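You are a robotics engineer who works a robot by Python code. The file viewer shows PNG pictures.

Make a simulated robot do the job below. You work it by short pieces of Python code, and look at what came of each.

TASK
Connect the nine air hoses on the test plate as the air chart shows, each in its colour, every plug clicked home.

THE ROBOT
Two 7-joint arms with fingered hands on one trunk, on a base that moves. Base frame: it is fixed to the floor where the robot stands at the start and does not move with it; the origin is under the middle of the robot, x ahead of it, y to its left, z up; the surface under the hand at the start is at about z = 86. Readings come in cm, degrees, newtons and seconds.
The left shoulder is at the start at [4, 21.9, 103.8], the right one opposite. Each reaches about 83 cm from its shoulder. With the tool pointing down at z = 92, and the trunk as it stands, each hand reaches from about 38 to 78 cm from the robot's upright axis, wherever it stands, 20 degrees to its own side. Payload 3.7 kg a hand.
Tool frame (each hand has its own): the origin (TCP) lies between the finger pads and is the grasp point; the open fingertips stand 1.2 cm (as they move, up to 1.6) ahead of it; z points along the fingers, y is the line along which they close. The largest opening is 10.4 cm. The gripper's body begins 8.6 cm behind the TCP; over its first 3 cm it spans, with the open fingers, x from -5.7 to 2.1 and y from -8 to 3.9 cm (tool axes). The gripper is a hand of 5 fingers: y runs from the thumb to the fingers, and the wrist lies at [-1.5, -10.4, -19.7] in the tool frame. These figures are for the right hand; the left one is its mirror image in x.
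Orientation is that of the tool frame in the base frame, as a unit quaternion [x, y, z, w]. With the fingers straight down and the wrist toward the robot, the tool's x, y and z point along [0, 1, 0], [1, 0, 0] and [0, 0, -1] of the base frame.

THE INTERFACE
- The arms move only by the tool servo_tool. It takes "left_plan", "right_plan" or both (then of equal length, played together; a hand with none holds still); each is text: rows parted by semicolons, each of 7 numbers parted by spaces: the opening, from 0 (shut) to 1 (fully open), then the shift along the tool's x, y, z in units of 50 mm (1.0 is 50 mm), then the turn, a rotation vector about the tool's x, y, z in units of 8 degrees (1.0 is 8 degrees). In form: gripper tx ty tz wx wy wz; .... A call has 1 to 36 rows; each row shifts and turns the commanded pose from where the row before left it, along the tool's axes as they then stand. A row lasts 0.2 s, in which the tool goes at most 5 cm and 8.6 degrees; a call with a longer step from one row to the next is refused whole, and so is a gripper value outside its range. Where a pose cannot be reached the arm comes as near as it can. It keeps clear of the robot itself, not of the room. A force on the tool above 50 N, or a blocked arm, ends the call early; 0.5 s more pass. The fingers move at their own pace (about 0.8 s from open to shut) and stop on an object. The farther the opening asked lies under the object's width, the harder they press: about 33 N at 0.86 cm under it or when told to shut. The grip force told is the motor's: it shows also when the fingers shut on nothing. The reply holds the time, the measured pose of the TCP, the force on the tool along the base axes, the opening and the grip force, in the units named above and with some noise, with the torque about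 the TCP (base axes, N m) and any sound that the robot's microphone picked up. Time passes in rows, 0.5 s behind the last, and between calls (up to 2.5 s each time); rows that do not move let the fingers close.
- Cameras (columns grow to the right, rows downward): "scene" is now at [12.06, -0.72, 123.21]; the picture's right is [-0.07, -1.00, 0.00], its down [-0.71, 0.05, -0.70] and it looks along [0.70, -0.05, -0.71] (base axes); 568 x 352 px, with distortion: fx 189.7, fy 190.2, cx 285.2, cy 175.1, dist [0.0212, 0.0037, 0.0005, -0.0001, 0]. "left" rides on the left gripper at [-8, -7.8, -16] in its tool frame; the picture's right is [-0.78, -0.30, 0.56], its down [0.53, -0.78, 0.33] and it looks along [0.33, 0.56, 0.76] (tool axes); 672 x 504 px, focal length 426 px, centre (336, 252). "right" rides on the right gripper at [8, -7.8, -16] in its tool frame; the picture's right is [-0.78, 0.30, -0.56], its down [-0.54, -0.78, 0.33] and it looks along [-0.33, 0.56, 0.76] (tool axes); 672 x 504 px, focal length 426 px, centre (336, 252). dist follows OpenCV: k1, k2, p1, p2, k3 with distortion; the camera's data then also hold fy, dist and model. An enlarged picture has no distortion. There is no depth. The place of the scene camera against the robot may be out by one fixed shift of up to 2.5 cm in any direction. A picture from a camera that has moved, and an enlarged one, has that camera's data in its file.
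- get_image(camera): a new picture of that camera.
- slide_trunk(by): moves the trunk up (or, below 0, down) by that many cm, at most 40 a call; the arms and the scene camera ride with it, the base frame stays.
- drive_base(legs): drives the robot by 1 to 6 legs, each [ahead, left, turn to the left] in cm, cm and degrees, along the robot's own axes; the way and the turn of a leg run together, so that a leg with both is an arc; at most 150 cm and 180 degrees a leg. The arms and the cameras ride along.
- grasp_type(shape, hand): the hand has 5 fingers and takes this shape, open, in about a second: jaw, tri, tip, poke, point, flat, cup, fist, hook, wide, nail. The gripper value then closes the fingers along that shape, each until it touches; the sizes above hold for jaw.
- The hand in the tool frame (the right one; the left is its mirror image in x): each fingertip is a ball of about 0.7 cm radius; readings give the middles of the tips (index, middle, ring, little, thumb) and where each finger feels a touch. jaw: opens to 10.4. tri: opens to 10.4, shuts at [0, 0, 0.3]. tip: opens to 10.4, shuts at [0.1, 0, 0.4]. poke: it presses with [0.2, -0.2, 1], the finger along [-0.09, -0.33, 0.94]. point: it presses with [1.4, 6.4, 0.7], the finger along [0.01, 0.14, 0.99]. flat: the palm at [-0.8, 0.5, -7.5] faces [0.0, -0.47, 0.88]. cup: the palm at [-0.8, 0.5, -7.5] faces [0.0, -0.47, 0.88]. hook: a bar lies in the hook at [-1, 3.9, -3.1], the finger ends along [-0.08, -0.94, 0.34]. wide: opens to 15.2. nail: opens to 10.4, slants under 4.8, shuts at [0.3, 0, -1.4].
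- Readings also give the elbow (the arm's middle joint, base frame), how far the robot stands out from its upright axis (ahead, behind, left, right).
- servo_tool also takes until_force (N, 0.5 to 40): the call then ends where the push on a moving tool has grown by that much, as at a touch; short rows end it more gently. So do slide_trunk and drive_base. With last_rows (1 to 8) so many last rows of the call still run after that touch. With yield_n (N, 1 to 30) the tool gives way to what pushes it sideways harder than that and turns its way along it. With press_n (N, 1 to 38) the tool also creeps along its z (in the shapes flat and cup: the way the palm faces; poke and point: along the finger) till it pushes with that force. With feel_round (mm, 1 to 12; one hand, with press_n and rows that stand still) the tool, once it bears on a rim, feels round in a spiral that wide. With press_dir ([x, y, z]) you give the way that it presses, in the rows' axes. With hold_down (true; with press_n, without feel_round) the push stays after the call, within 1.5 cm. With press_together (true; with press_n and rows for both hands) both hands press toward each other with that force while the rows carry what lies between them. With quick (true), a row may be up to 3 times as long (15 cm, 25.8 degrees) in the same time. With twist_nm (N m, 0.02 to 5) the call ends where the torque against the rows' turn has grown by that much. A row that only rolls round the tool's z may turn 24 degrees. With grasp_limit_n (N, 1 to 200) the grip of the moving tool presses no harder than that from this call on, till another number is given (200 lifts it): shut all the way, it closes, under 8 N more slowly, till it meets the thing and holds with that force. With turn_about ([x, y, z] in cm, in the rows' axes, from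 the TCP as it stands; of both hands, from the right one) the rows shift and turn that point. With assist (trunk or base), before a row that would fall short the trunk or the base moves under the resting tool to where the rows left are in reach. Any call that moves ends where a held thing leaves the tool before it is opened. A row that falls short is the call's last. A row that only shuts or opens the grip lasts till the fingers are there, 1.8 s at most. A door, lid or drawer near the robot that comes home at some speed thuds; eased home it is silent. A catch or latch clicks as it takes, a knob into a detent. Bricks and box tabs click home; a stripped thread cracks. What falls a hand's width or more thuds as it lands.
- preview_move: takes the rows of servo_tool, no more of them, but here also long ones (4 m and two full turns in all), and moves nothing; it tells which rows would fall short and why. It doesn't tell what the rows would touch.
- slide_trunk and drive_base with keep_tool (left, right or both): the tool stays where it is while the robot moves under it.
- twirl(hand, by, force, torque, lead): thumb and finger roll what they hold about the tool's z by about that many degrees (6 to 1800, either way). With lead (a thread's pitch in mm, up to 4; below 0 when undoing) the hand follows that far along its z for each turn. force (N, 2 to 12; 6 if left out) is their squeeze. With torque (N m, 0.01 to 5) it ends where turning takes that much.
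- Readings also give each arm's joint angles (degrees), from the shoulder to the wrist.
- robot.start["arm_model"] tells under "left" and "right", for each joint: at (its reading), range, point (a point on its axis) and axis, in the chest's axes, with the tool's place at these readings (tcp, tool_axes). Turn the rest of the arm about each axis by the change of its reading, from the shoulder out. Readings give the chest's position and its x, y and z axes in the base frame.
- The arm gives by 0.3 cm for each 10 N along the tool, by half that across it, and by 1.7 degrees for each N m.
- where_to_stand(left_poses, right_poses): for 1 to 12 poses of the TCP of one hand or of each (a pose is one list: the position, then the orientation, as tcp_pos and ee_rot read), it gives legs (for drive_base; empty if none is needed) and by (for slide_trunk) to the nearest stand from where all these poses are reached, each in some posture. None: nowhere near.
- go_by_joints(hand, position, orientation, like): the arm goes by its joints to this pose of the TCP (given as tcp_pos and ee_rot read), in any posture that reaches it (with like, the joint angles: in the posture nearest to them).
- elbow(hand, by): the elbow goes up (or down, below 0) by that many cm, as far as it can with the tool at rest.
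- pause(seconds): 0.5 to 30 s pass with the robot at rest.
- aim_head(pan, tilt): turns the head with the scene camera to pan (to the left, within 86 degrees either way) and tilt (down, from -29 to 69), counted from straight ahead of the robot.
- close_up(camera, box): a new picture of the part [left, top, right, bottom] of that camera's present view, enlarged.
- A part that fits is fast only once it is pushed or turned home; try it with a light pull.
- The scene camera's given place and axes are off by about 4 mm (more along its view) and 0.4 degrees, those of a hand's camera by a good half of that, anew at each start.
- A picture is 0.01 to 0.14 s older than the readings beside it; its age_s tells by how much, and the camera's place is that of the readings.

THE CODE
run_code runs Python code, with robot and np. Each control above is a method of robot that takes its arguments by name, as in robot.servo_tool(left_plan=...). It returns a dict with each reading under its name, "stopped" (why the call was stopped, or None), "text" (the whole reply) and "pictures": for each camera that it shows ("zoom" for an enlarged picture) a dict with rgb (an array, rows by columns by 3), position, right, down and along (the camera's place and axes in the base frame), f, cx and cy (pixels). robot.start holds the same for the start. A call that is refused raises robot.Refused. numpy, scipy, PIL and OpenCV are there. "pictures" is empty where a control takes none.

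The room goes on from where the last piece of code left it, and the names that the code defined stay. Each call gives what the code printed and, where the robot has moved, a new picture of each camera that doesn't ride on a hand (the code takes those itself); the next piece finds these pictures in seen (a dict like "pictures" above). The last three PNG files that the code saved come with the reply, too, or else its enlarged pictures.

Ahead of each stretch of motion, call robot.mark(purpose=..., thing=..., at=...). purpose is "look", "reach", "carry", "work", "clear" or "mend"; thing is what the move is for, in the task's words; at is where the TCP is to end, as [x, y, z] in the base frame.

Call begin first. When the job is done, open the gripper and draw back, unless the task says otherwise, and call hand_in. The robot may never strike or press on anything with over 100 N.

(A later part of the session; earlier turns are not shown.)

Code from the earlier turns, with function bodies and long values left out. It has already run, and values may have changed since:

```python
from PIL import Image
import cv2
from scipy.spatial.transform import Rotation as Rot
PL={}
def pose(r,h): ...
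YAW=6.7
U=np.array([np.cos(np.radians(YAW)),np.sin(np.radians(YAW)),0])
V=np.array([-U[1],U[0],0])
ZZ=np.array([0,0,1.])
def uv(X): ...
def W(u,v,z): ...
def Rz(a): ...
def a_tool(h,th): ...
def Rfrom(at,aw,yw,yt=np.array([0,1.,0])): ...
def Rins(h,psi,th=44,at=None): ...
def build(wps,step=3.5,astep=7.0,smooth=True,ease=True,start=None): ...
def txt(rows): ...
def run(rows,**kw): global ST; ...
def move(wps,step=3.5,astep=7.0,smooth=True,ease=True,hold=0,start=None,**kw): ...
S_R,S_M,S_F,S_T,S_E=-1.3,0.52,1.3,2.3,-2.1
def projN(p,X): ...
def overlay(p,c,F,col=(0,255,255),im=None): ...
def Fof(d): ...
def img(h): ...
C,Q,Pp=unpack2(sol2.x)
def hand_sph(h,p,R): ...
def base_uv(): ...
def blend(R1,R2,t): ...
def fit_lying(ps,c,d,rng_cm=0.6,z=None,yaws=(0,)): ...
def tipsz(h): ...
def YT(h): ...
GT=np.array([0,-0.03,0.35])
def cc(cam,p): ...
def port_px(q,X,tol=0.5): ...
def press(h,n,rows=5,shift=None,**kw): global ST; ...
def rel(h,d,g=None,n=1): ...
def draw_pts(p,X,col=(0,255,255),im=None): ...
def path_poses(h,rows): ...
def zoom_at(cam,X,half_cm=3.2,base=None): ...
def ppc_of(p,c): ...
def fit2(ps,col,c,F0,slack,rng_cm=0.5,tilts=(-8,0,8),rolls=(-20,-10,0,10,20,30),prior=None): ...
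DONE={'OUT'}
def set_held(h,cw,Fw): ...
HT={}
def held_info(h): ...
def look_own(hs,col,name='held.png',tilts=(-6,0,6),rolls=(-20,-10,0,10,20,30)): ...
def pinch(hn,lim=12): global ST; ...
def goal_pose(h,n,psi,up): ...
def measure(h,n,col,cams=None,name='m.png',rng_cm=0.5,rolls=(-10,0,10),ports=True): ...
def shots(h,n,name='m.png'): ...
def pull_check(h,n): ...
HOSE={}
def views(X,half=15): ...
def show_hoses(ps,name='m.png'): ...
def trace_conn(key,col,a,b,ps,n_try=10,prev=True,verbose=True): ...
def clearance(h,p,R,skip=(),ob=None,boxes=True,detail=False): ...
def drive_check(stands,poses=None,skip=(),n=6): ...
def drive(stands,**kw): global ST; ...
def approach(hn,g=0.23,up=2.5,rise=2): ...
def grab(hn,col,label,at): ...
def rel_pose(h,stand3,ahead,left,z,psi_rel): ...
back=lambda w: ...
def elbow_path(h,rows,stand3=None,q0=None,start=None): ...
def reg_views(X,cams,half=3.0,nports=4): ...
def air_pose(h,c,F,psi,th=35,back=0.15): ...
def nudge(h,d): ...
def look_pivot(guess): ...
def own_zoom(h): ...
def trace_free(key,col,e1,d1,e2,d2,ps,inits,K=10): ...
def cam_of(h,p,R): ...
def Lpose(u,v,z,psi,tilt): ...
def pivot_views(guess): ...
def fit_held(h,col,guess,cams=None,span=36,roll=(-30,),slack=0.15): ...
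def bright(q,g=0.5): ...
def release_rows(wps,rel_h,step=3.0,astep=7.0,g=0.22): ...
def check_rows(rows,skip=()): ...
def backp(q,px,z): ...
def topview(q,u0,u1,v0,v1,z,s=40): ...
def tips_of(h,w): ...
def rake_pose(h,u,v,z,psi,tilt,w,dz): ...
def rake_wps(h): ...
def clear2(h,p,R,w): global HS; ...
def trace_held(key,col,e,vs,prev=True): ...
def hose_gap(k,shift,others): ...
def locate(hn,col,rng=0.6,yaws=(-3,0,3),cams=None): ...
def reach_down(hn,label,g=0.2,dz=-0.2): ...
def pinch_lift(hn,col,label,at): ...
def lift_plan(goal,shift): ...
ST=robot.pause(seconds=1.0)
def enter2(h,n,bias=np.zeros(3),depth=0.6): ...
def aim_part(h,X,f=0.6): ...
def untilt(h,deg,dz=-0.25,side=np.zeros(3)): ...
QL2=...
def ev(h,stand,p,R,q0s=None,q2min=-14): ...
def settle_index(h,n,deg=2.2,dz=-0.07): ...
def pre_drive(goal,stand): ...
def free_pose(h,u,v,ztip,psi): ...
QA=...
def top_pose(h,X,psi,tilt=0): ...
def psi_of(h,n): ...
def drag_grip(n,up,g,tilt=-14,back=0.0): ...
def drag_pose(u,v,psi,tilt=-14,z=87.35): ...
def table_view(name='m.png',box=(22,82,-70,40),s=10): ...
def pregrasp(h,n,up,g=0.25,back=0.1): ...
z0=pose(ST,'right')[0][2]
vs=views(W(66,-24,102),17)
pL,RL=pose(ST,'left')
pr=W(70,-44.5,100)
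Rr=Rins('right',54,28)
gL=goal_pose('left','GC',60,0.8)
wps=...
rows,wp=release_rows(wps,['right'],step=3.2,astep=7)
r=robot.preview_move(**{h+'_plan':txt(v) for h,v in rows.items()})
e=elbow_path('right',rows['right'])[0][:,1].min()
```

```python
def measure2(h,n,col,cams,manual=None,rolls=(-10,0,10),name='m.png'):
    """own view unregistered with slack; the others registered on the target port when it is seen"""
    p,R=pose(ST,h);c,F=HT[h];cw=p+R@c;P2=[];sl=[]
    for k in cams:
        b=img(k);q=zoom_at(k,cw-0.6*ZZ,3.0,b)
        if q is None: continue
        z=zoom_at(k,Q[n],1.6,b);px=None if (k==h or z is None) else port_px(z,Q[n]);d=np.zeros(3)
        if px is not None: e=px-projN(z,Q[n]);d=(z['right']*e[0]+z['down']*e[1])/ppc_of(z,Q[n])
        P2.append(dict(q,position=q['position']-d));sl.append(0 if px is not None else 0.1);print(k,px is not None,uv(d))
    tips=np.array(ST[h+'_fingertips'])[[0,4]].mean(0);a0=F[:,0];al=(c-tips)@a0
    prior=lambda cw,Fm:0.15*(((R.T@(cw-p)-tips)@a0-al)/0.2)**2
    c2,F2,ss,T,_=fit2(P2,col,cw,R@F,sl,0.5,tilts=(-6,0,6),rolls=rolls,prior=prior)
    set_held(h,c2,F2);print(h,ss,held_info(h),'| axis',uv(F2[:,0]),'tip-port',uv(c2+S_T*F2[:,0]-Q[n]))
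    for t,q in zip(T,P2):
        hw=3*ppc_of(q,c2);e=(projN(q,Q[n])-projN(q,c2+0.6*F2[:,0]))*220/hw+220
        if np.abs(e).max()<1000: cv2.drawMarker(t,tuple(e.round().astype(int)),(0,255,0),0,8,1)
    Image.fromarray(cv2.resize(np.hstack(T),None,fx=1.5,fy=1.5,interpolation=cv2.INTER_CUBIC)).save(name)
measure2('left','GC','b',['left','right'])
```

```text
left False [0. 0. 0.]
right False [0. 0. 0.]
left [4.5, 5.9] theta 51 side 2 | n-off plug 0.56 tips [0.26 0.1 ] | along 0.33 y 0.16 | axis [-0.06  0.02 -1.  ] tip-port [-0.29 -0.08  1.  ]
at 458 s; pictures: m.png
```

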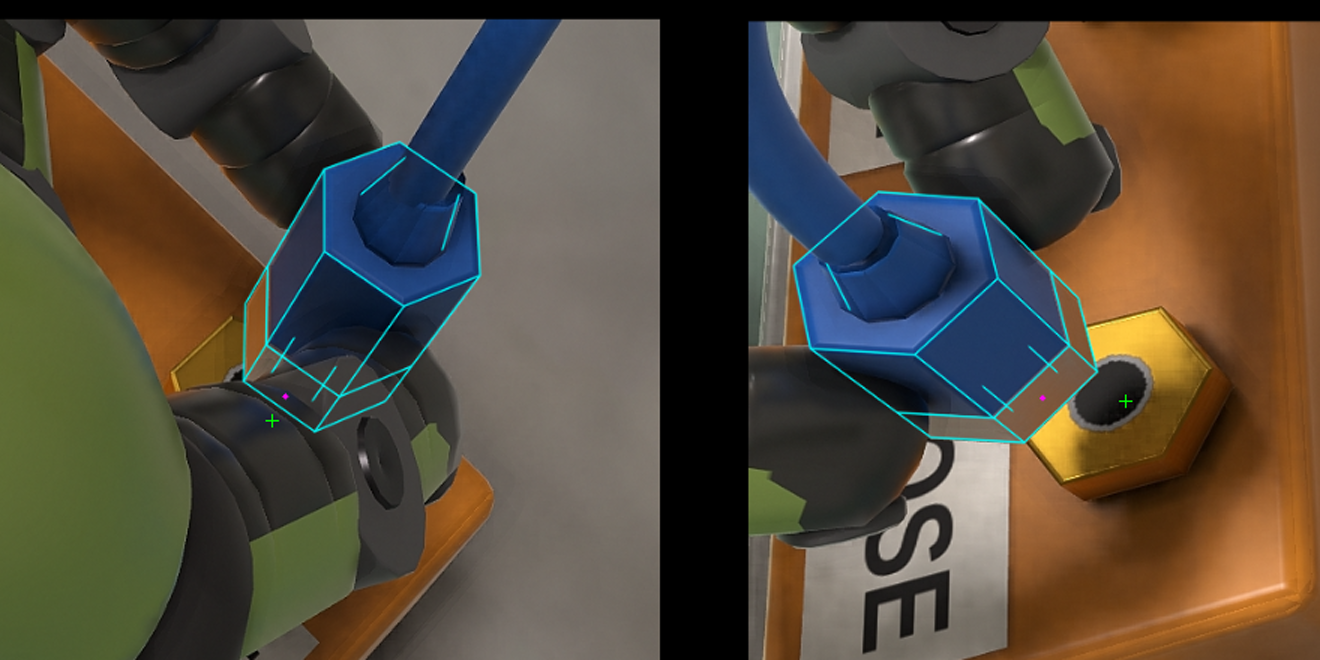

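```python
qL=zoom_at('left',Q['GC'],2);qR=zoom_at('right',Q['GC'],2)
Am=np.array([qL['right'],qL['down'],qR['right'],qR['down']]);bm=np.array([-0.15,-0.18,-0.14,-0.08])
dl,res,_,_=np.linalg.lstsq(np.vstack([Am,0.3*np.eye(3)]),np.r_[bm,0,0,0],rcond=None);print(uv(dl),Am@dl)
Q0GC=Q['GC'].copy();Q['GC']=Q0GC+dl
g=aim_part('left',Q['GC']+0.3*ZZ,0.7);print(uv(g[0]-pose(ST,'left')[0]))
move({'left':[g]},step=0.5,astep=3,ease=False)
measure2('left','GC','b',['left','right'])
```

```text
[-0.07  0.15  0.07] [-0.14 -0.1  -0.11 -0.15]
[ 0.1   0.27 -0.66]
t 458.9 stopped: None | base [11.25, -37.18, 24.5] chest z 118.03
  left uvz [ 56.56 -39.95  94.69] F [0.1, 0.1, 0.6] T [-0.01, -0.01, -0.01] w 1.37 gf 5.1 q [65, -4, -90, 99, 8, -99, 154]
  >> left_touch: [[-0.06, 0.76, 0.4], -, -, -, [-0.06, -0.72, 0.42]]
  >> left joints allow a turn about the tool's z of: [210.0, -60.0]
  >> stops so far: 1
   err left [-0.04 -0.03 -0.04] deg 0.2
left False [0. 0. 0.]
right False [0. 0. 0.]
left [4.6, 6.1] theta 51 side 2 | n-off plug 0.54 tips [0.26 0.1 ] | along 0.32 y 0.23 | axis [-0.01  0.01 -1.  ] tip-port [-0.02  0.05  0.27]
at 459 s; pictures: scene, m.png
```

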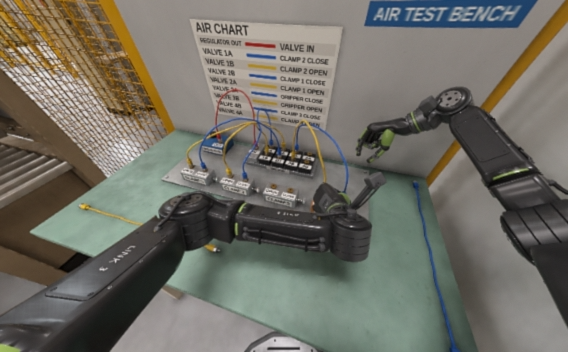

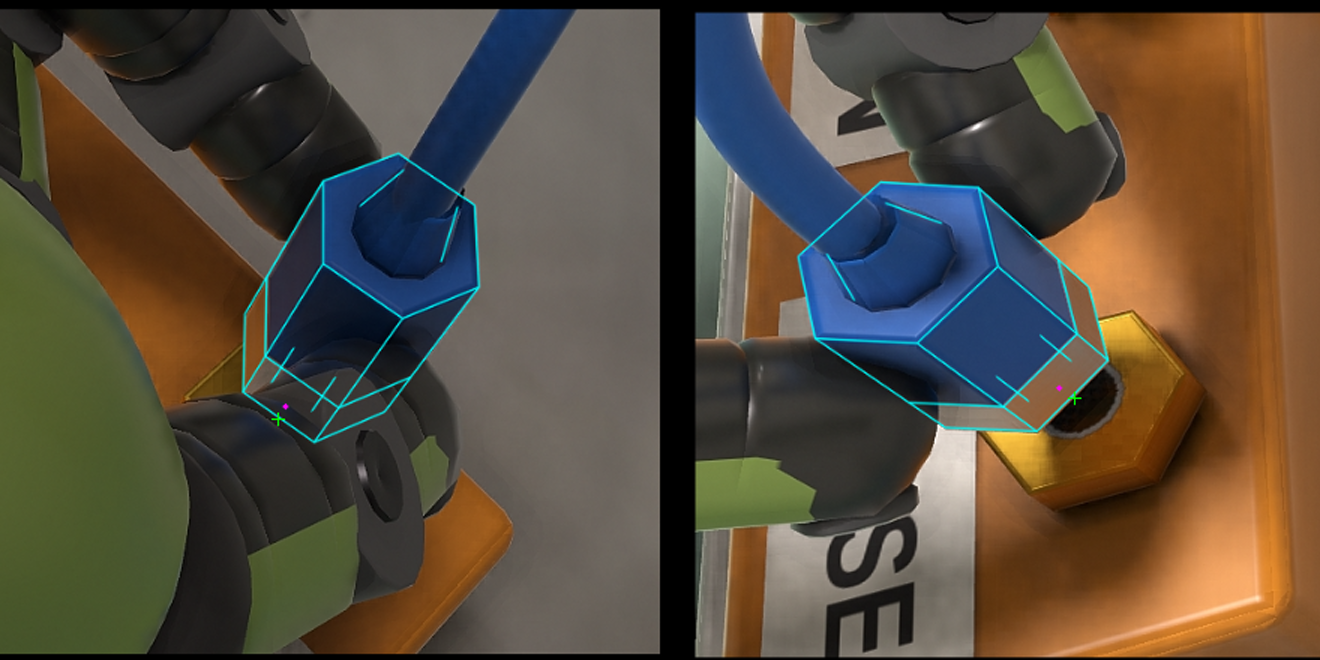

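```python
robot.mark(purpose='work',thing='blue plug into GRIPPER CLOSE',at=(pose(ST,'left')[0]-1.4*ZZ).round(1).tolist())
ok=enter2('left','GC');print(ok,uv(np.array(ST['left_force'])))
if ok and np.linalg.norm(ST['left_force'][:2])<2.2:
    press('left',21,8,grasp_limit_n=22)
    if 'snap' in ST['text']: pull_check('left','blue plug in GRIPPER CLOSE')
shots('left','GC')
```

```text
t 460.2 stopped: None | base [11.25, -37.18, 24.5] chest z 118.01
  left uvz [ 56.75 -39.93  93.86] F [0.0, 1.6, 2.7] T [0.02, -0.03, 0.01] w 1.51 gf 8.4 q [62, -4, -89, 98, 4, -99, 152]
  >> left_touch: [[-0.19, 0.67, 0.33], -, -, -, [-0.13, -0.68, 0.32]]
  >> left joints allow a turn about the tool's z of: [210.0, -60.0]
  >> stops so far: 1
   err left [0.17 0.07 0.04] deg 0.2
   tip-port [ 0.17  0.07 -0.56]
True [0.19 1.59 2.7 ]
t 462.2 stopped: None | base [11.25, -37.18, 24.5] chest z 117.89
  left uvz [ 56.62 -39.88  92.95] F [-2.3, 3.0, 19.9] T [0.04, -0.12, -0.08] w 1.18 gf 22.0 q [61, -4, -90, 97, 2, -97, 153]
  >> left_touch: [[-0.08, 0.68, 0.23], -, -, -, [-0.23, -0.73, 0.32]]
  >> left joints allow a turn about the tool's z of: [210.0, -60.0]
  >> heard: snap
  >> stops so far: 1
   moved [-0.12  0.05 -0.91]
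t 463.7 stopped: None | base [11.26, -37.19, 24.5] chest z 117.97
  left uvz [ 56.8  -40.03  93.59] F [-1.2, -1.2, -11.2] T [-0.01, 0.03, -0.01] w 1.04 gf 22.8 q [61, -4, -88, 98, 3, -98, 152]
  >> left_touch: [[0.04, 0.72, 0.37], -, -, -, [0.04, -0.72, 0.34]]
  >> left joints allow a turn about the tool's z of: [210.0, -60.0]
  >> stops so far: 1
   pull 11.2 N, rose 0.64
at 464 s; pictures: scene, m.png
```

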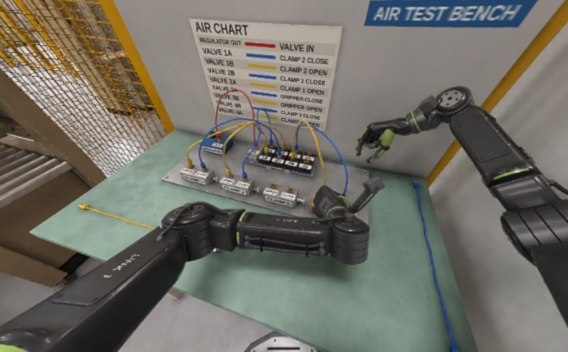

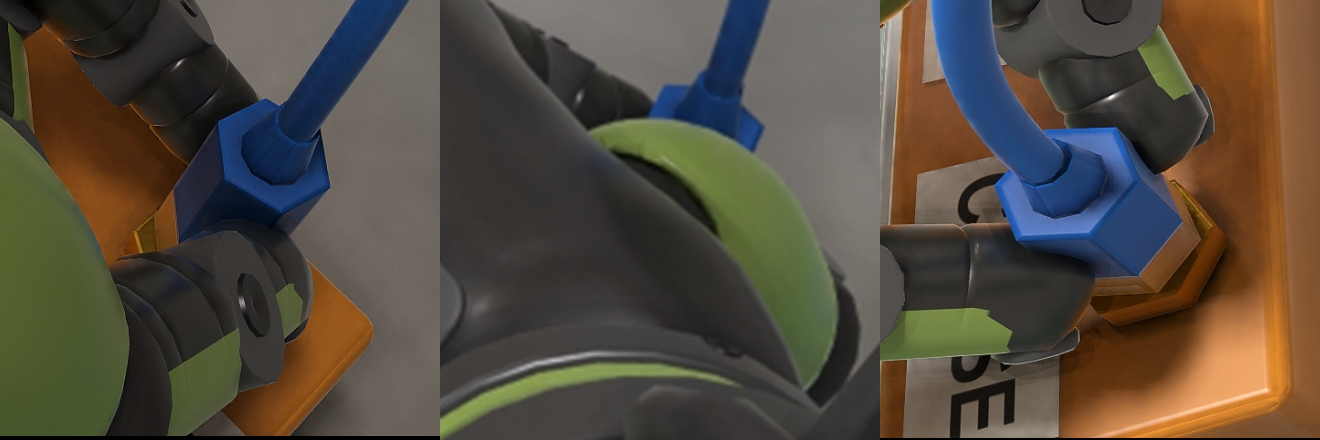

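```python
DONE.add('GC')
vs=views(W(66,-30,102),17)
trace_conn('3A','b','3A','GC',vs,n_try=5);trace_conn('3B','y','3B','GO',vs,n_try=3);show_hoses(vs)
wps={'left':[(W(50,-37,98),Rins('left',55,42),0.22),(W(45,-20,101),Rins('left',35,25),0.22),(W(44,8,101),Rins('left',20,15),0.22)]}
rows,wp=release_rows(wps,['left'],step=4);check_rows(rows,skip=('GC',))
stand=(-18,-14,YAW)
drive_check([stand],poses={'left':wp['left'][-1][:2],'right':pose(ST,'right')},n=10)
for t in (-14,-22): print(t,ev('right',stand,*top_pose('right',PL['b4N'][0],90,t),QA))
```

```text
3A 3.5 [[76.8, -21.3, 95.0], [76.4, -21.2, 99.2], [75.2, -22.3, 103.1], [73.1, -25.0, 105.5], [70.4, -28.2, 106.7], [67.3, -31.0, 107.2], [64.4, -34.0, 106.7], [61.8, -36.8, 104.9], [59.6, -39.0, 102.1], [57.8, -40.0, 98.5]]
3B 6.0 [[72.0, -21.3, 95.0], [71.9, -21.4, 99.1], [71.5, -21.8, 103.3], [70.1, -23.1, 107.1], [67.6, -25.0, 109.7], [64.4, -27.4, 110.6], [61.3, -29.7, 109.3], [59.1, -31.8, 106.4], [57.9, -33.3, 102.7], [57.3, -34.3, 98.6]]
18 rows every row is in reach
left clear [-0.3, -0.3, 0.3, 2.5, 5.0, 6.8, 7.8, 8.9, 10.1, 10.8, 9.1, 7.7, 7.2, 7.9, 9.6, 9.4, 9.9, 10.3]
hand gap 17.4
drive clearance {'left': [12.0, 13.2, 14.4, 15.6, 16.8, 17.7, 18.7, 19.8, 20.9, 22.0], 'right': [7.0, 6.0, 3.5, 1.2, 0.7, 2.5, 4.3, 6.4, 8.9, 11.4]}
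-14 (28, [2, -63, 111], [62, 61, -62, 43, 118, -87, -120])
-22 (38, [-2, -65, 111], [57, 68, -61, 53, 125, -77, -123])
at 464 s; pictures: scene, m.png
```

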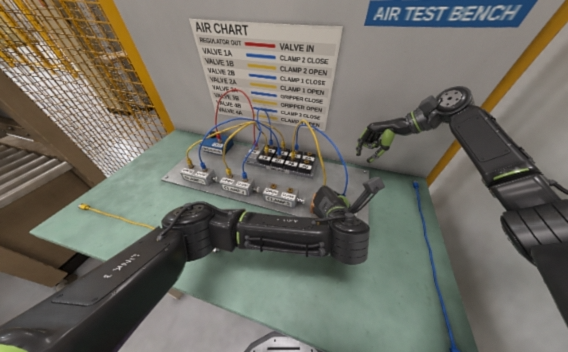

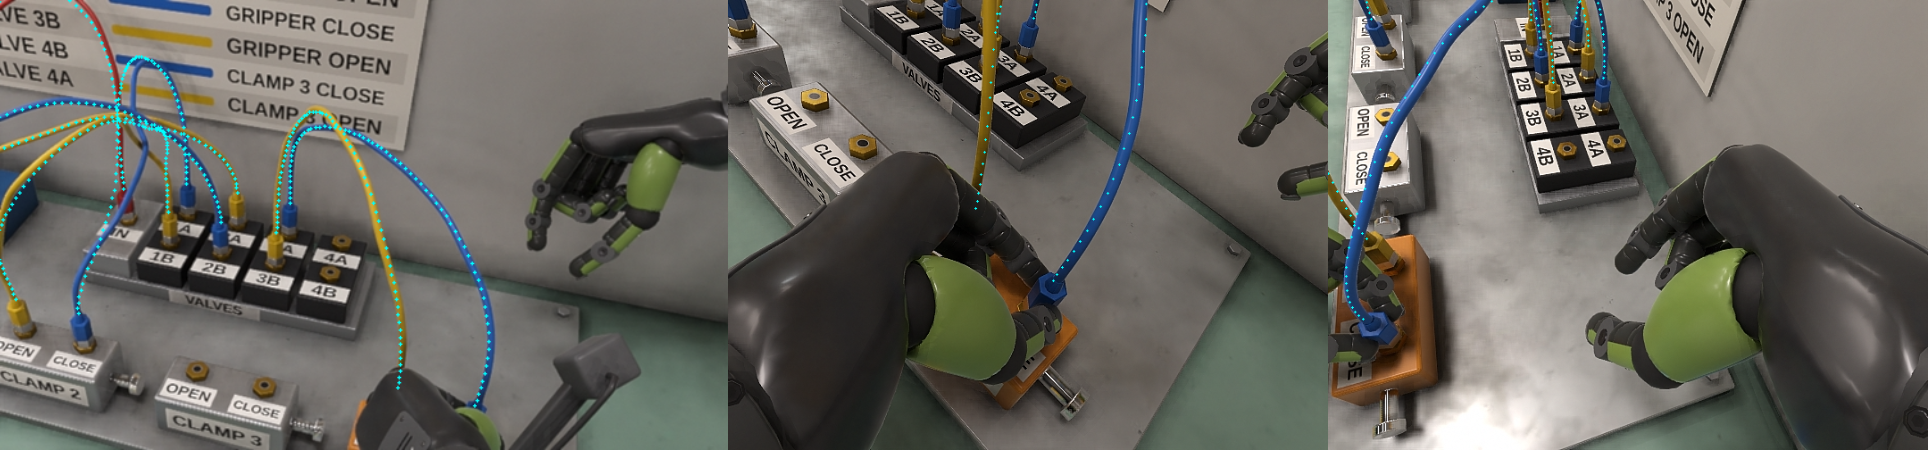

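```python
legs=[(-7,-32,YAW+9),stand]
if drive_check(legs,poses={'left':wp['left'][-1][:2],'right':pose(ST,'right')},n=8)>2:
    robot.mark(purpose='clear',thing='blue plug in GRIPPER CLOSE',at=wp['left'][-1][0].round(1).tolist())
    run(rows)
    robot.mark(purpose='reach',thing='near plug of the blue hose beside the wall',at=PL['b4N'][0].round(1).tolist())
    qA=zoom_at('scene',W(83,-78,100),22)
    drive(legs)
    locate({'right':'b4N'},'b')
    qB=zoom_at('scene',W(83,-78,100),22);qC=zoom_at('scene',W(25,-80,0),45)
    ims=[]
    for q in (qA,qB,qC):
        if q is None: continue
        im=draw_pts(q,np.array([W(83,-82,z) for z in range(80,130,2)]+[W(u_,-82,0) for u_ in range(-20,83,3)]),(255,0,0));ims.append(cv2.resize(im,(int(im.shape[1]*450/im.shape[0]),450)))
    Image.fromarray(np.hstack(ims)).save('c.png')
```

```text
drive clearance {'left': [11.3, 12.0, 12.8, 13.6, 14.4, 15.2, 16.0, 16.8, 17.8, 18.4, 19.0, 19.5, 20.1, 20.6, 21.3, 22.0], 'right': [5.8, 7.8, 7.3, 6.2, 5.3, 4.7, 4.6, 5.0, 4.8, 5.0, 5.8, 6.8, 7.7, 8.8, 10.1, 11.4]}
t 468.3 stopped: None | base [11.25, -37.18, 24.5] chest z 118.2
  left uvz [ 43.78   8.05 100.06] F [-0.3, 0.3, 0.2] T [0.04, 0.0, 0.03] w 2.57 gf 0.2 q [70, 77, -66, 110, 76, -58, 42]
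  >> left joints allow a turn about the tool's z of: [180.0, -170.0]
  >> stops so far: 1
t 471.5 stopped: None | base [-15.68, -15.9, 7.0] chest z 118.17
  left uvz [ 31.44  18.78 100.05] F [0.1, 0.3, 0.6] T [0.01, -0.01, 0.0] w 2.57 gf 0.1 q [70, 77, -66, 110, 76, -58, 42]
  right uvz [ 40.59 -38.8   99.77] F [-0.2, 0.3, 0.1] T [-0.03, -0.01, 0.02] w 2.42 gf 0.2 q [66, 40, -41, 60, 96, -83, -17]
  >> stops so far: 1
  base uv [-17.43 -13.96   0.  ]
right b4N 1 was [ 31.31 -64.7   86.68] now [ 31.31 -64.63  86.69] [-1.  0.  0.] 0.59
at 472 s; pictures: scene, m.png
```

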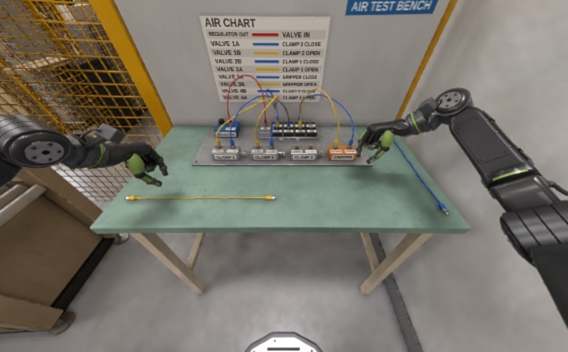

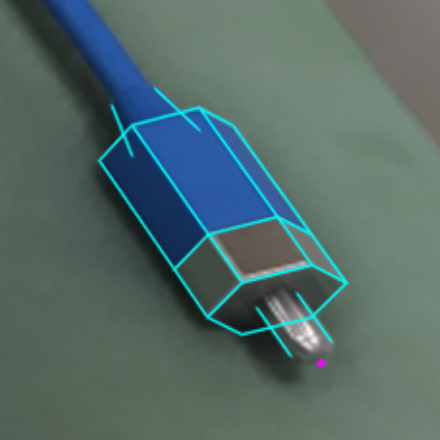

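```python
b=img('scene')
q=cc('scene',robot.close_up(camera='scene',box=[340,200,500,350])['pictures']['zoom']|{'hd':ST['robot x, y, heading'][2]})
im=np.asarray(q['rgb']).copy()
for v_,col in ((-75,(0,255,0)),(-82,(255,0,0)),(-90,(0,0,255))): im=draw_pts(q,np.array([W(u_,v_,0) for u_ in np.arange(-30,83,1.0)]),col,im)
Image.fromarray(im).save('wall.png');print(len(ims))
```

```text
3
at 472 s; pictures: wall.png
```

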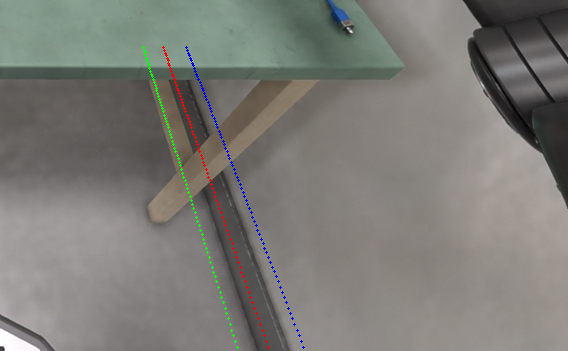

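```python
def wall_grip(up,g):
    c,d=PL['b4N'];R=Rfrom(a_tool('right',-22),-ZZ,Rz(82)@U,YT('right'));R=Rot.from_rotvec(-U*np.radians(5)).as_matrix()@R
    return (c+up*ZZ-R@GT,R,g)
g1=wall_grip(1.9,0.23);g2=wall_grip(0.1,0.23)
S,r_=hand_sph('right',*g2[:2]);print('rightmost',(S@V-r_).min().round(1),[uv(g2[0]+g2[1]@t).round(2) for t in tips_of('right',2.4)])
p,R=pose(ST,'right')
wp={'right':[(p*0.5+0.5*g1[0]+1.5*ZZ,blend(R,g1[1],0.65),0.23),g1,g2]}
rows=build(wp,step=2.3,astep=7);check_rows(rows)
print('rightmost on path',min((hand_sph('right',*x)[0]@V-r_).min() for x in path_poses('right',rows['right'])).round(1))
```

```text
rightmost -76.8 [array([ 31.53, -62.73,  86.52]), array([ 30.91, -66.46,  86.98])]
16 rows every row is in reach
right clear [11.7, 12.7, 13.6, 14.3, 15.0, 15.9, 16.8, 17.1, 17.6, 18.0, 18.7, 19.6, 20.6, 21.7, 21.9, 21.7]
elbow -65.2
hand gap 56.1
rightmost on path -76.8
at 472 s; pictures: scene
```

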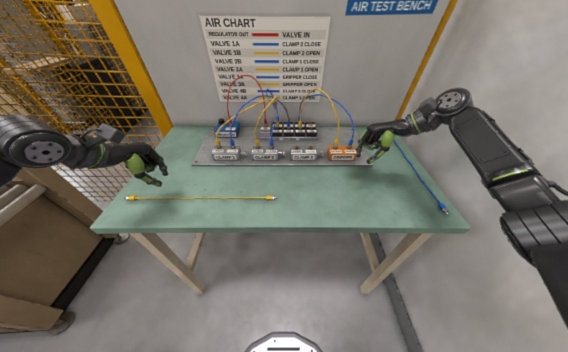

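```python
def wall_grip(up,g):
    c,d=PL['b4N'];R=Rfrom(a_tool('right',-22),-ZZ,Rz(82)@U,YT('right'));R=Rot.from_rotvec(-U*np.radians(2)).as_matrix()@R
    return (c+up*ZZ-R@GT,R,g)
g1=wall_grip(1.9,0.23);g2=wall_grip(0.12,0.23)
print((hand_sph('right',*g2[:2])[0]@V-r_).min().round(1))
wp={'right':[(p*0.5+0.5*g1[0]+1.5*ZZ,blend(R,g1[1],0.65),0.23),g1,g2]}
move(wp,step=2.3,astep=7,hold=1);print(tipsz('right')[1].round(2).tolist(),uv(np.array(ST['right_elbow'])))
q=zoom_at('right',PL['b4N'][0],3);c1,d1,sc=fit_lying([q],*PL['b4N'],0.5,yaws=(-3,0,3));print(uv(c1),uv(d1),sc)
Image.fromarray(overlay(q,c1,Fof(d1))).save('m.png')
```

```text
-77.8
t 475.1 stopped: None | base [-15.67, -15.9, 7.0] chest z 118.14
  right uvz [ 31.08 -64.73  87.2 ] F [-0.4, -0.1, 3.8] T [0.14, 0.01, 0.01] w 2.42 gf 0.0 q [34, 66, -28, 63, 108, -75, -109]
  >> right_touch: [[0.28, 2.19, 1.2], -, -, -, -]
  >> right joints allow a turn about the tool's z of: [60.0, -90.0]
  >> stops so far: 1
   err right [-0.1  -0.15  0.07] deg 0.5
[[31.63, -62.89, 86.78], [30.88, -66.72, 86.96]] [ -4.65 -64.53 107.82]
[ 31.32 -64.44  86.69] [-1.    0.02  0.  ] 0.7116405479616085
at 475 s; pictures: scene, m.png
```

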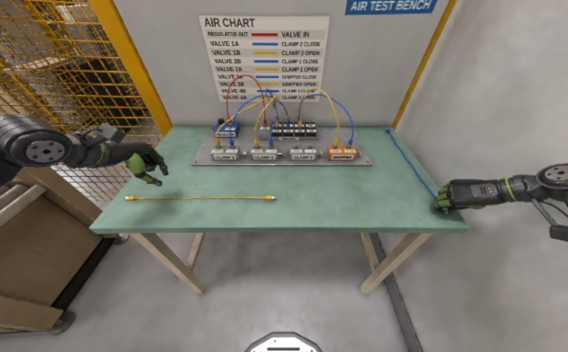

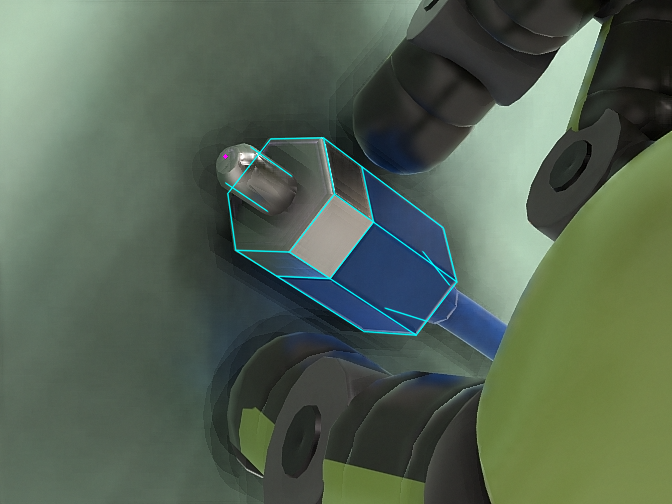

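```python
PL['b4N']=(c1,d1);pinch({'right':'b4N'})
robot.mark(purpose='carry',thing='pull the blue hose into the free lane in front of the plate',at=drag_pose(39.3,13,10)[0].round(1).tolist())
wp={'right':[drag_pose(30.8,-63.5,80,-21,87.3),drag_pose(29.8,-55,70,-19,87.3),drag_pose(30,-44,55,-16,87.3),drag_pose(32.5,-30.5,38,-14,87.3)]}
rows=build(wp,step=2.6,astep=6);r=robot.preview_move(right_plan=txt(rows['right']));e=elbow_path('right',rows['right'])[0][:,1].min();print(r['text'][:30],e)
if 'every row is in reach' in r['text'] and e>-72:
    run(rows)
    if not ST['stopped']: drive([(-12,-2,YAW)])
table_view();Image.fromarray(bright(own_zoom('right'),0.75)).save('c.png')
```

```text
t 476.6 stopped: None | base [-15.67, -15.9, 7.0] chest z 118.13
  right uvz [ 31.16 -64.71  87.4 ] F [0.8, 0.4, 4.4] T [0.05, -0.02, 0.01] w 1.1 gf 4.9 q [35, 66, -28, 63, 108, -75, -109]
  >> right_touch: [[0.18, 1.07, 0.77], -, -, -, [0.18, -0.8, 0.52]]
  >> right joints allow a turn about the tool's z of: [60.0, -90.0]
  >> stops so far: 1
right [[0.07, 1.27, 0.44], [0.06, -1.3, 0.29]]
every row is in reach
right fi -66.09823354137461
t 480.1 stopped: None | base [-15.67, -15.9, 7.0] chest z 118.12
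  right uvz [ 32.42 -30.36  87.41] F [-0.5, 0.1, 3.4] T [0.0, 0.03, 0.05] w 1.18 gf 4.3 q [38, 40, -45, 112, 36, -74, 10]
  >> right_touch: [[0.13, 0.81, 0.58], -, -, -, [0.08, -0.8, 0.47]]
  >> right joints allow a turn about the tool's z of: [110.0, -190.0]
  >> stops so far: 1
t 481.9 stopped: None | base [-12.49, -3.74, 6.3] chest z 118.02
  left uvz [ 36.88  30.16 100.09] F [0.4, 0.5, -0.3] T [0.0, 0.03, -0.02] w 2.57 gf 0.2 q [70, 77, -66, 110, 76, -58, 42]
  right uvz [ 37.65 -18.82  87.31] F [1.0, 0.9, 4.3] T [0.02, -0.01, 0.02] w 1.22 gf 5.1 q [38, 40, -45, 112, 35, -74, 10]
  >> right_touch: [[0.13, 0.88, 0.62], -, -, -, [0.13, -0.75, 0.46]]
  >> stops so far: 1
  base uv [-12.84  -2.26   0.  ]
at 482 s; pictures: scene, m.png, c.png
```

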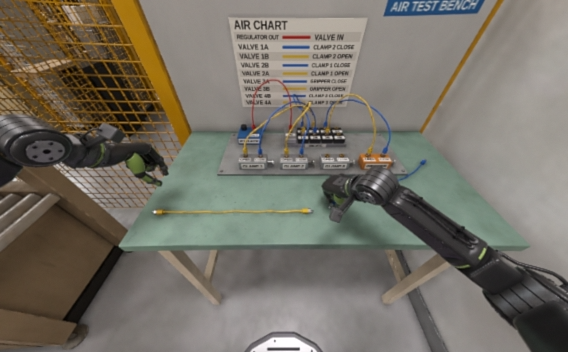

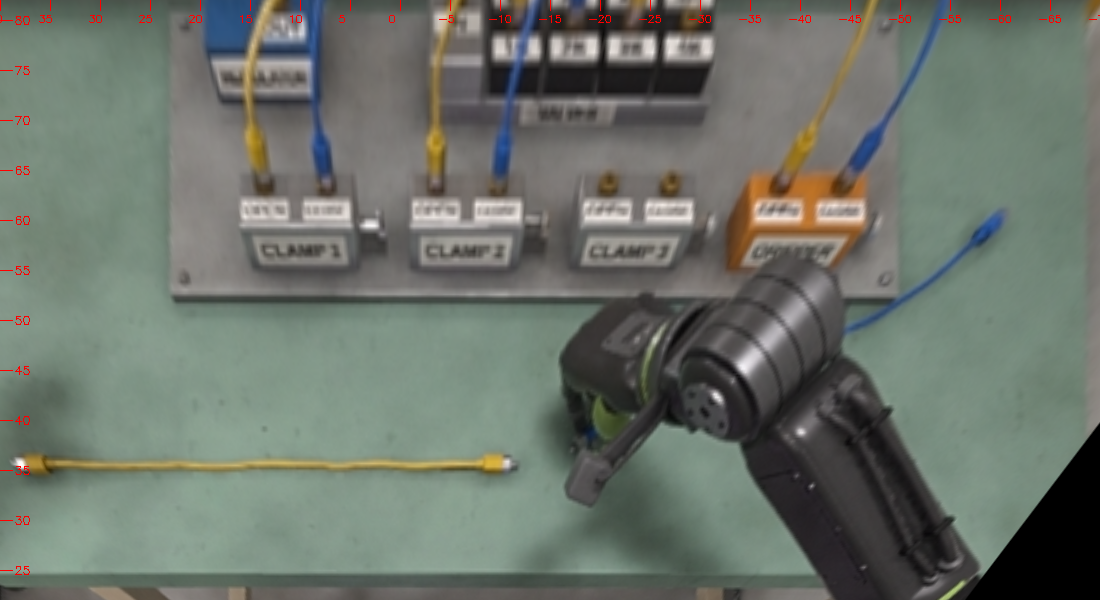

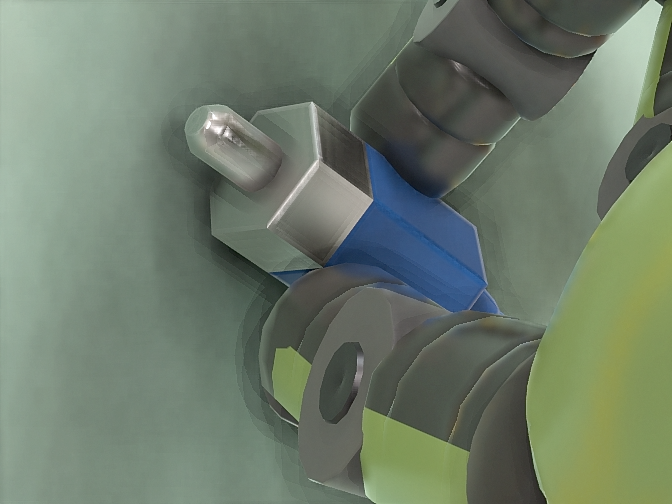

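```python
wp={'right':[drag_pose(39.2,-15,25,-13,87.1),drag_pose(39.6,-6,16,-11,87.1),drag_pose(39.3,12.7,8,-8,87.1)]}
rows=build(wp,step=2.5,astep=6);check_rows(rows)
r=robot.preview_move(right_plan=txt(rows['right']))
if 'every row is in reach' in r['text']:
    run(rows);table_view();Image.fromarray(bright(own_zoom('right'),0.75)).save('c.png')
```

```text
15 rows every row is in reach
right clear [10.5, 9.9, 9.2, 9.0, 8.8, 8.6, 8.5, 8.5, 8.5, 8.5, 8.5, 8.5, 8.5, 8.5, 8.5]
elbow -42.0
hand gap 6.2
t 484.2 stopped: stopped in row 10 (right hand): the held thing left the tool; the commanded pose is now the measured one | base [-12.5, -3.75, 6.2] chest z 118.02
  right uvz [39.52 -2.49 87.36] F [0.5, -0.1, -0.3] T [0.0, 0.0, 0.03] w 0.0 gf 0.0 q [45, 7, -54, 95, 10, -93, 37]
  >> right joints allow a turn about the tool's z of: [60.0, -130.0]
  >> stops so far: 1
  >> stopped in row 10 (right hand): the held thing left the tool; the commanded pose is now the measured one
at 484 s; pictures: scene, m.png, c.png
```

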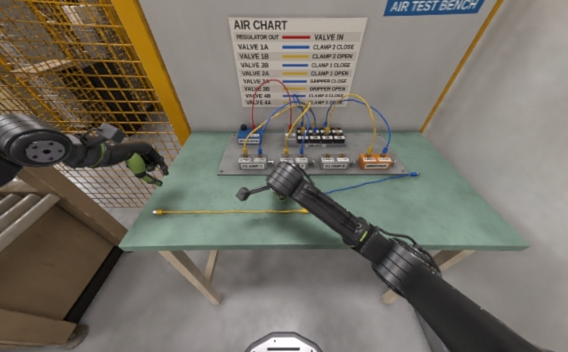

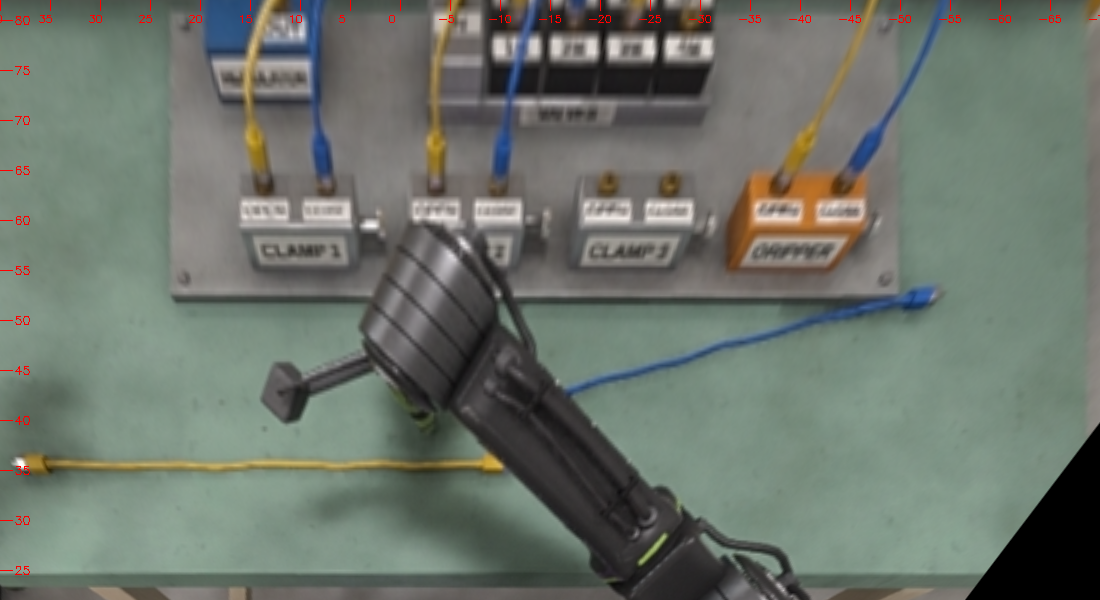

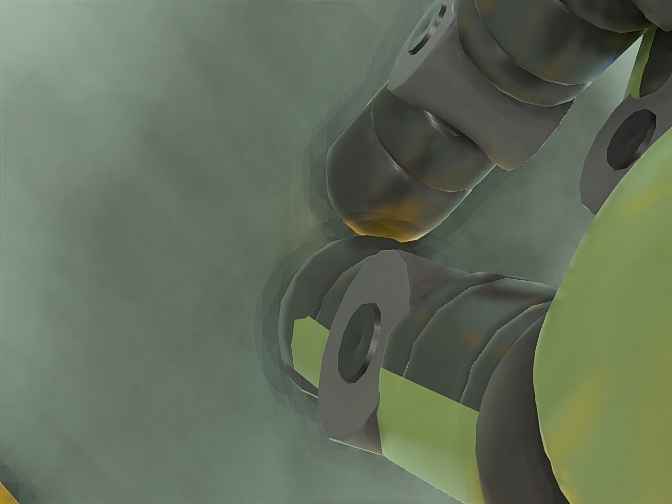

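```python
PL['b4R']=(W(52.0,-52.0,86.69),Rz(12)@-V);PL['b4L']=(W(39.8,-7.9,86.69),Rz(15)@V)
locate({'right':'b4R'},'b',rng=1.0,yaws=(-5,0,5),cams=('scene',))
PL['tmp']=(W(47.4,-51.5,86.69),Rz(-6)@-V)
for stand in [(-12,-20,YAW),(-12,-24,YAW+8),(-12,-28,YAW+10),(-10,-24,YAW+4)]:
    print(stand,'rake',ev('right',stand,*top_pose('right',PL['b4R'][0],0,0),[[64,42,-54,98,43,-86,43]]),'\n    R',ev('right',stand,*pregrasp('right','tmp',0)[:2],[[56,27,-79,92,-4,-95,33]]),'L',ev('left',stand,*pregrasp('left','b4L',0)[:2],[[70,25,-97,89,10,-98,47]]))
```

```text
right b4R 1 was [ 52.   -52.    86.69] now [ 51.61 -51.8   86.69] [ 0.15 -0.99  0.  ] 0.60
(-12, -20, 6.7) rake (54, [13, -62, 105], [57, 43, -53, 73, 49, -61, 25]) 
    R (19, [17, -55, 103], [58, 28, -74, 78, 0, -96, 35]) L (0, [23, 0, 110], [76, 0, -106, 68, 37, -115, 66])
(-12, -24, 14.7) rake (52, [15, -67, 106], [51, 53, -51, 85, 47, -63, 35]) 
    R (12, [20, -58, 103], [55, 34, -72, 85, 0, -103, 38]) L (1, [18, -1, 105], [67, -3, -92, 65, 15, -114, 51])
(-12, -28, 16.7) rake (49, [17, -70, 105], [50, 52, -51, 88, 43, -66, 41]) 
    R (8, [22, -59, 102], [55, 31, -71, 84, 0, -107, 39]) L (3, [18, -2, 106], [68, 1, -93, 69, 15, -112, 50])
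(-10, -24, 10.7) rake (51, [15, -67, 105], [52, 49, -52, 86, 45, -64, 36]) 
    R (10, [20, -58, 102], [55, 30, -73, 86, -1, -105, 38]) L (0, [24, 0, 110], [78, 2, -109, 76, 37, -115, 68])
at 484 s; pictures: m.png
```

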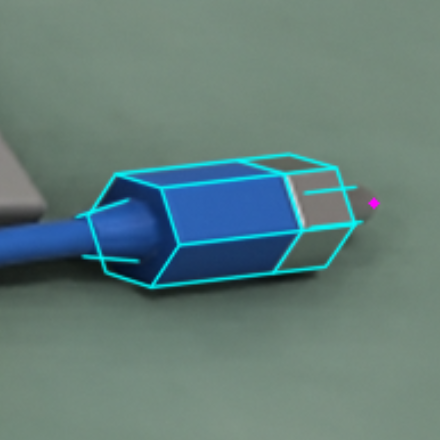

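```python
PL['b4L']=(W(39.8,-7.9,86.69),Rz(10)@V)
for stand in [(-16,-26,YAW+8),(-18,-26,YAW+4),(-18,-28,YAW+8),(-16,-29,YAW+12),(-20,-28,YAW)]:
    print(stand,'rake',ev('right',stand,*top_pose('right',PL['b4R'][0],0,0),[[64,42,-54,98,43,-86,43]]),'\n    R',ev('right',stand,*pregrasp('right','tmp',0)[:2],[[56,27,-79,92,-4,-95,33]]),'L',ev('left',stand,*pregrasp('left','b4L',0)[:2],[[70,25,-97,89,10,-98,47]]))
```

```text
(-16, -26, 14.7) rake (53, [14, -65, 106], [56, 45, -52, 73, 46, -62, 31]) 
    R (17, [18, -56, 103], [59, 27, -72, 72, 0, -98, 36]) L (10, [15, -2, 106], [69, -1, -93, 62, 15, -105, 47])
(-18, -26, 10.7) rake (55, [13, -62, 106], [62, 35, -54, 61, 46, -60, 25]) 
    R (23, [16, -54, 104], [62, 18, -73, 59, 0, -92, 35]) L (11, [14, -3, 106], [69, 2, -92, 60, 16, -104, 47])
(-18, -28, 14.7) rake (53, [14, -65, 106], [59, 40, -53, 67, 45, -62, 30]) 
    R (20, [17, -55, 103], [61, 21, -72, 63, 0, -95, 36]) L (15, [13, -4, 107], [70, 0, -93, 57, 15, -100, 45])
(-16, -29, 18.7) rake (51, [16, -68, 106], [54, 48, -51, 79, 44, -64, 37]) 
    R (13, [20, -58, 103], [58, 29, -71, 74, 0, -102, 38]) L (14, [13, -4, 106], [69, -2, -94, 60, 14, -101, 45])
(-20, -28, 6.7) rake (43, [13, -60, 107], [67, 21, -56, 45, 46, -56, 20]) 
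    R (27, [13, -50, 105], [66, 4, -74, 40, -1, -83, 33]) L (13, [14, -3, 107], [70, 9, -92, 62, 16, -102, 47])
at 484 s; pictures: none, as the robot has not moved
```

```python
stand=(-18,-28,YAW+8);hn={'left':'b4L','right':'b4R'}
pd=pre_drive({'right':(W(45.5,-52,95),Rins('right',0,0)),'left':(W(39.5,-7.5,96),Rins('left',10,-10))},stand)
p,R=pose(ST,'right');pL,RL=pose(ST,'left')
wp={'right':[(p+2.5*ZZ,R,0.05),((p+pd['right'][0])/2+3.5*ZZ,blend(R,pd['right'][1],0.5),0.23),(*pd['right'],0.23)],
    'left':[(pL,RL,0.22),(pL*0.7+0.3*pd['left'][0],blend(RL,pd['left'][1],0.3),0.22),(*pd['left'],0.22)]}
rows=build(wp,step=4);check_rows(rows)
if drive_check([stand],poses=pd)>2:
    robot.mark(purpose='mend',thing='far plug of the blue hose, caught at the plate corner',at=PL['b4R'][0].round(1).tolist())
    run(rows)
    if not ST['stopped']:
        drive([stand]);locate(hn,'b',rng=1.5,yaws=(-10,-5,0,5,10,15))
```

```text
11 rows every row is in reach
right clear [9.2, 9.3, 9.2, 8.9, 8.7, 8.3, 7.7, 7.1, 6.5, 6.0, 5.8]
left clear [19.1, 18.2, 17.2, 16.3, 15.5, 14.4, 12.2, 9.7, 7.6, 6.4, 5.8]
elbow -42.6
hand gap 19.7
drive clearance {'right': [6.2, 6.3, 6.5, 6.8, 7.9, 8.7], 'left': [6.6, 8.1, 9.0, 9.4, 10.4, 11.9]}
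t 487.6 stopped: None | base [-12.49, -3.75, 6.2] chest z 117.91
  right uvz [ 46.5  -35.54  94.99] F [-0.5, -1.2, 0.5] T [-0.02, -0.01, -0.03] w 2.42 gf 0.1 q [45, 38, -22, 91, 34, -86, 25]
  left uvz [47.09  9.64 95.93] F [0.3, -0.3, 0.3] T [0.0, 0.01, 0.0] w 2.57 gf 0.1 q [80, 26, -79, 89, 44, -86, 59]
  >> left joints allow a turn about the tool's z of: [110.0, -100.0]
  >> right joints allow a turn about the tool's z of: [60.0, -100.0]
  >> stops so far: 1
t 490.1 stopped: None | base [-14.05, -29.5, 14.6] chest z 117.99
  left uvz [39.61 -7.55 95.97] F [-0.6, -0.7, 0.5] T [0.03, -0.01, -0.01] w 2.57 gf 0.0 q [80, 26, -79, 89, 44, -86, 59]
  right uvz [ 45.7  -52.24  94.95] F [0.0, 1.6, -0.4] T [0.03, 0.02, 0.0] w 2.42 gf 0.0 q [45, 38, -22, 91, 34, -86, 25]
  >> stops so far: 1
  base uv [-17.4  -27.66   0.  ]
left b4L 2 was [39.8  -7.9  86.69] now [40.52 -7.34 86.69] [-0.19  0.98  0.  ] 0.35
right b4R 2 was [ 51.61 -51.8   86.69] now [ 51.53 -51.77  86.69] [ 0.15 -0.99  0.  ] 0.50
at 490 s; pictures: scene, m.png
```

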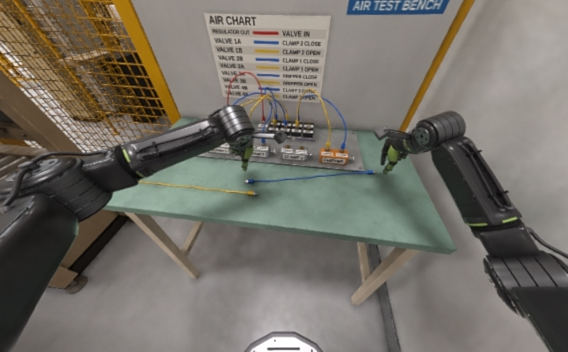

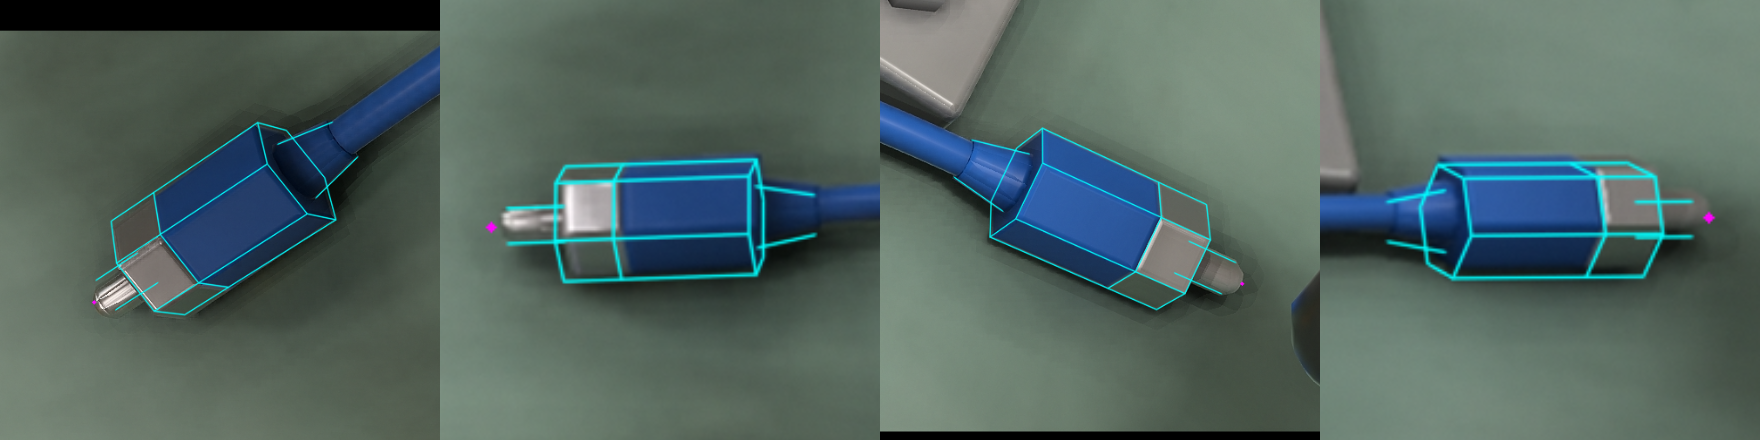

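```python
R3=[rake_pose('right',52.6,-51.5,90.3,3,3,2.4,0.05),rake_pose('right',53.5,-51.5,87.1,3,3,2.4,0.05),rake_pose('right',51.5,-51.4,87.05,0,-3,2.4,0.03),rake_pose('right',48.7,-51.3,87.05,-4,-14,2.4,0.03)]
print([clear2('right',p,R,2.4)[0] for p,R,g in R3])
rows=build({'right':R3},step=1.2,astep=5);check_rows(rows)
robot.mark(purpose='mend',thing='draw the far plug clear of the plate corner',at=R3[-1][0].round(1).tolist())
run(rows);print(tipsz('right')[1].round(2).tolist())
PL['b4R']=(W(47.3,-51.6,86.69),Rz(-6)@-V)
locate(hn,'b',rng=1.0,yaws=(-10,-5,0,5,10))
```

```text
['3.1 block s0', '0.9 block s0', '0.8 block s1', '1.7 block s3']
14 rows every row is in reach
right clear [8.0, 6.9, 5.9, 4.9, 4.0, 3.1, 2.2, 1.4, 1.0, 0.9, 0.9, 1.3, 1.7, 1.9]
elbow -64.8
hand gap 17.2
t 493.8 stopped: None | base [-14.05, -29.5, 14.6] chest z 118.05
  right uvz [ 46.73 -51.16  87.53] F [1.0, 0.2, 1.1] T [-0.01, 0.0, 0.01] w 2.43 gf 0.1 q [42, 32, -32, 86, 13, -83, 30]
  >> right joints allow a turn about the tool's z of: [100.0, -100.0]
  >> stops so far: 1
[[48.47, -51.37, 87.26], [44.69, -51.01, 87.16]]
left b4L 2 was [40.52 -7.34 86.69] now [40.59 -7.41 86.69] [-0.22  0.98  0.  ] 0.45
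right b4R 2 was [ 47.3  -51.6   86.69] now [ 47.32 -52.31  86.69] [-0.05 -1.    0.  ] 0.38
at 494 s; pictures: scene, m.png
```

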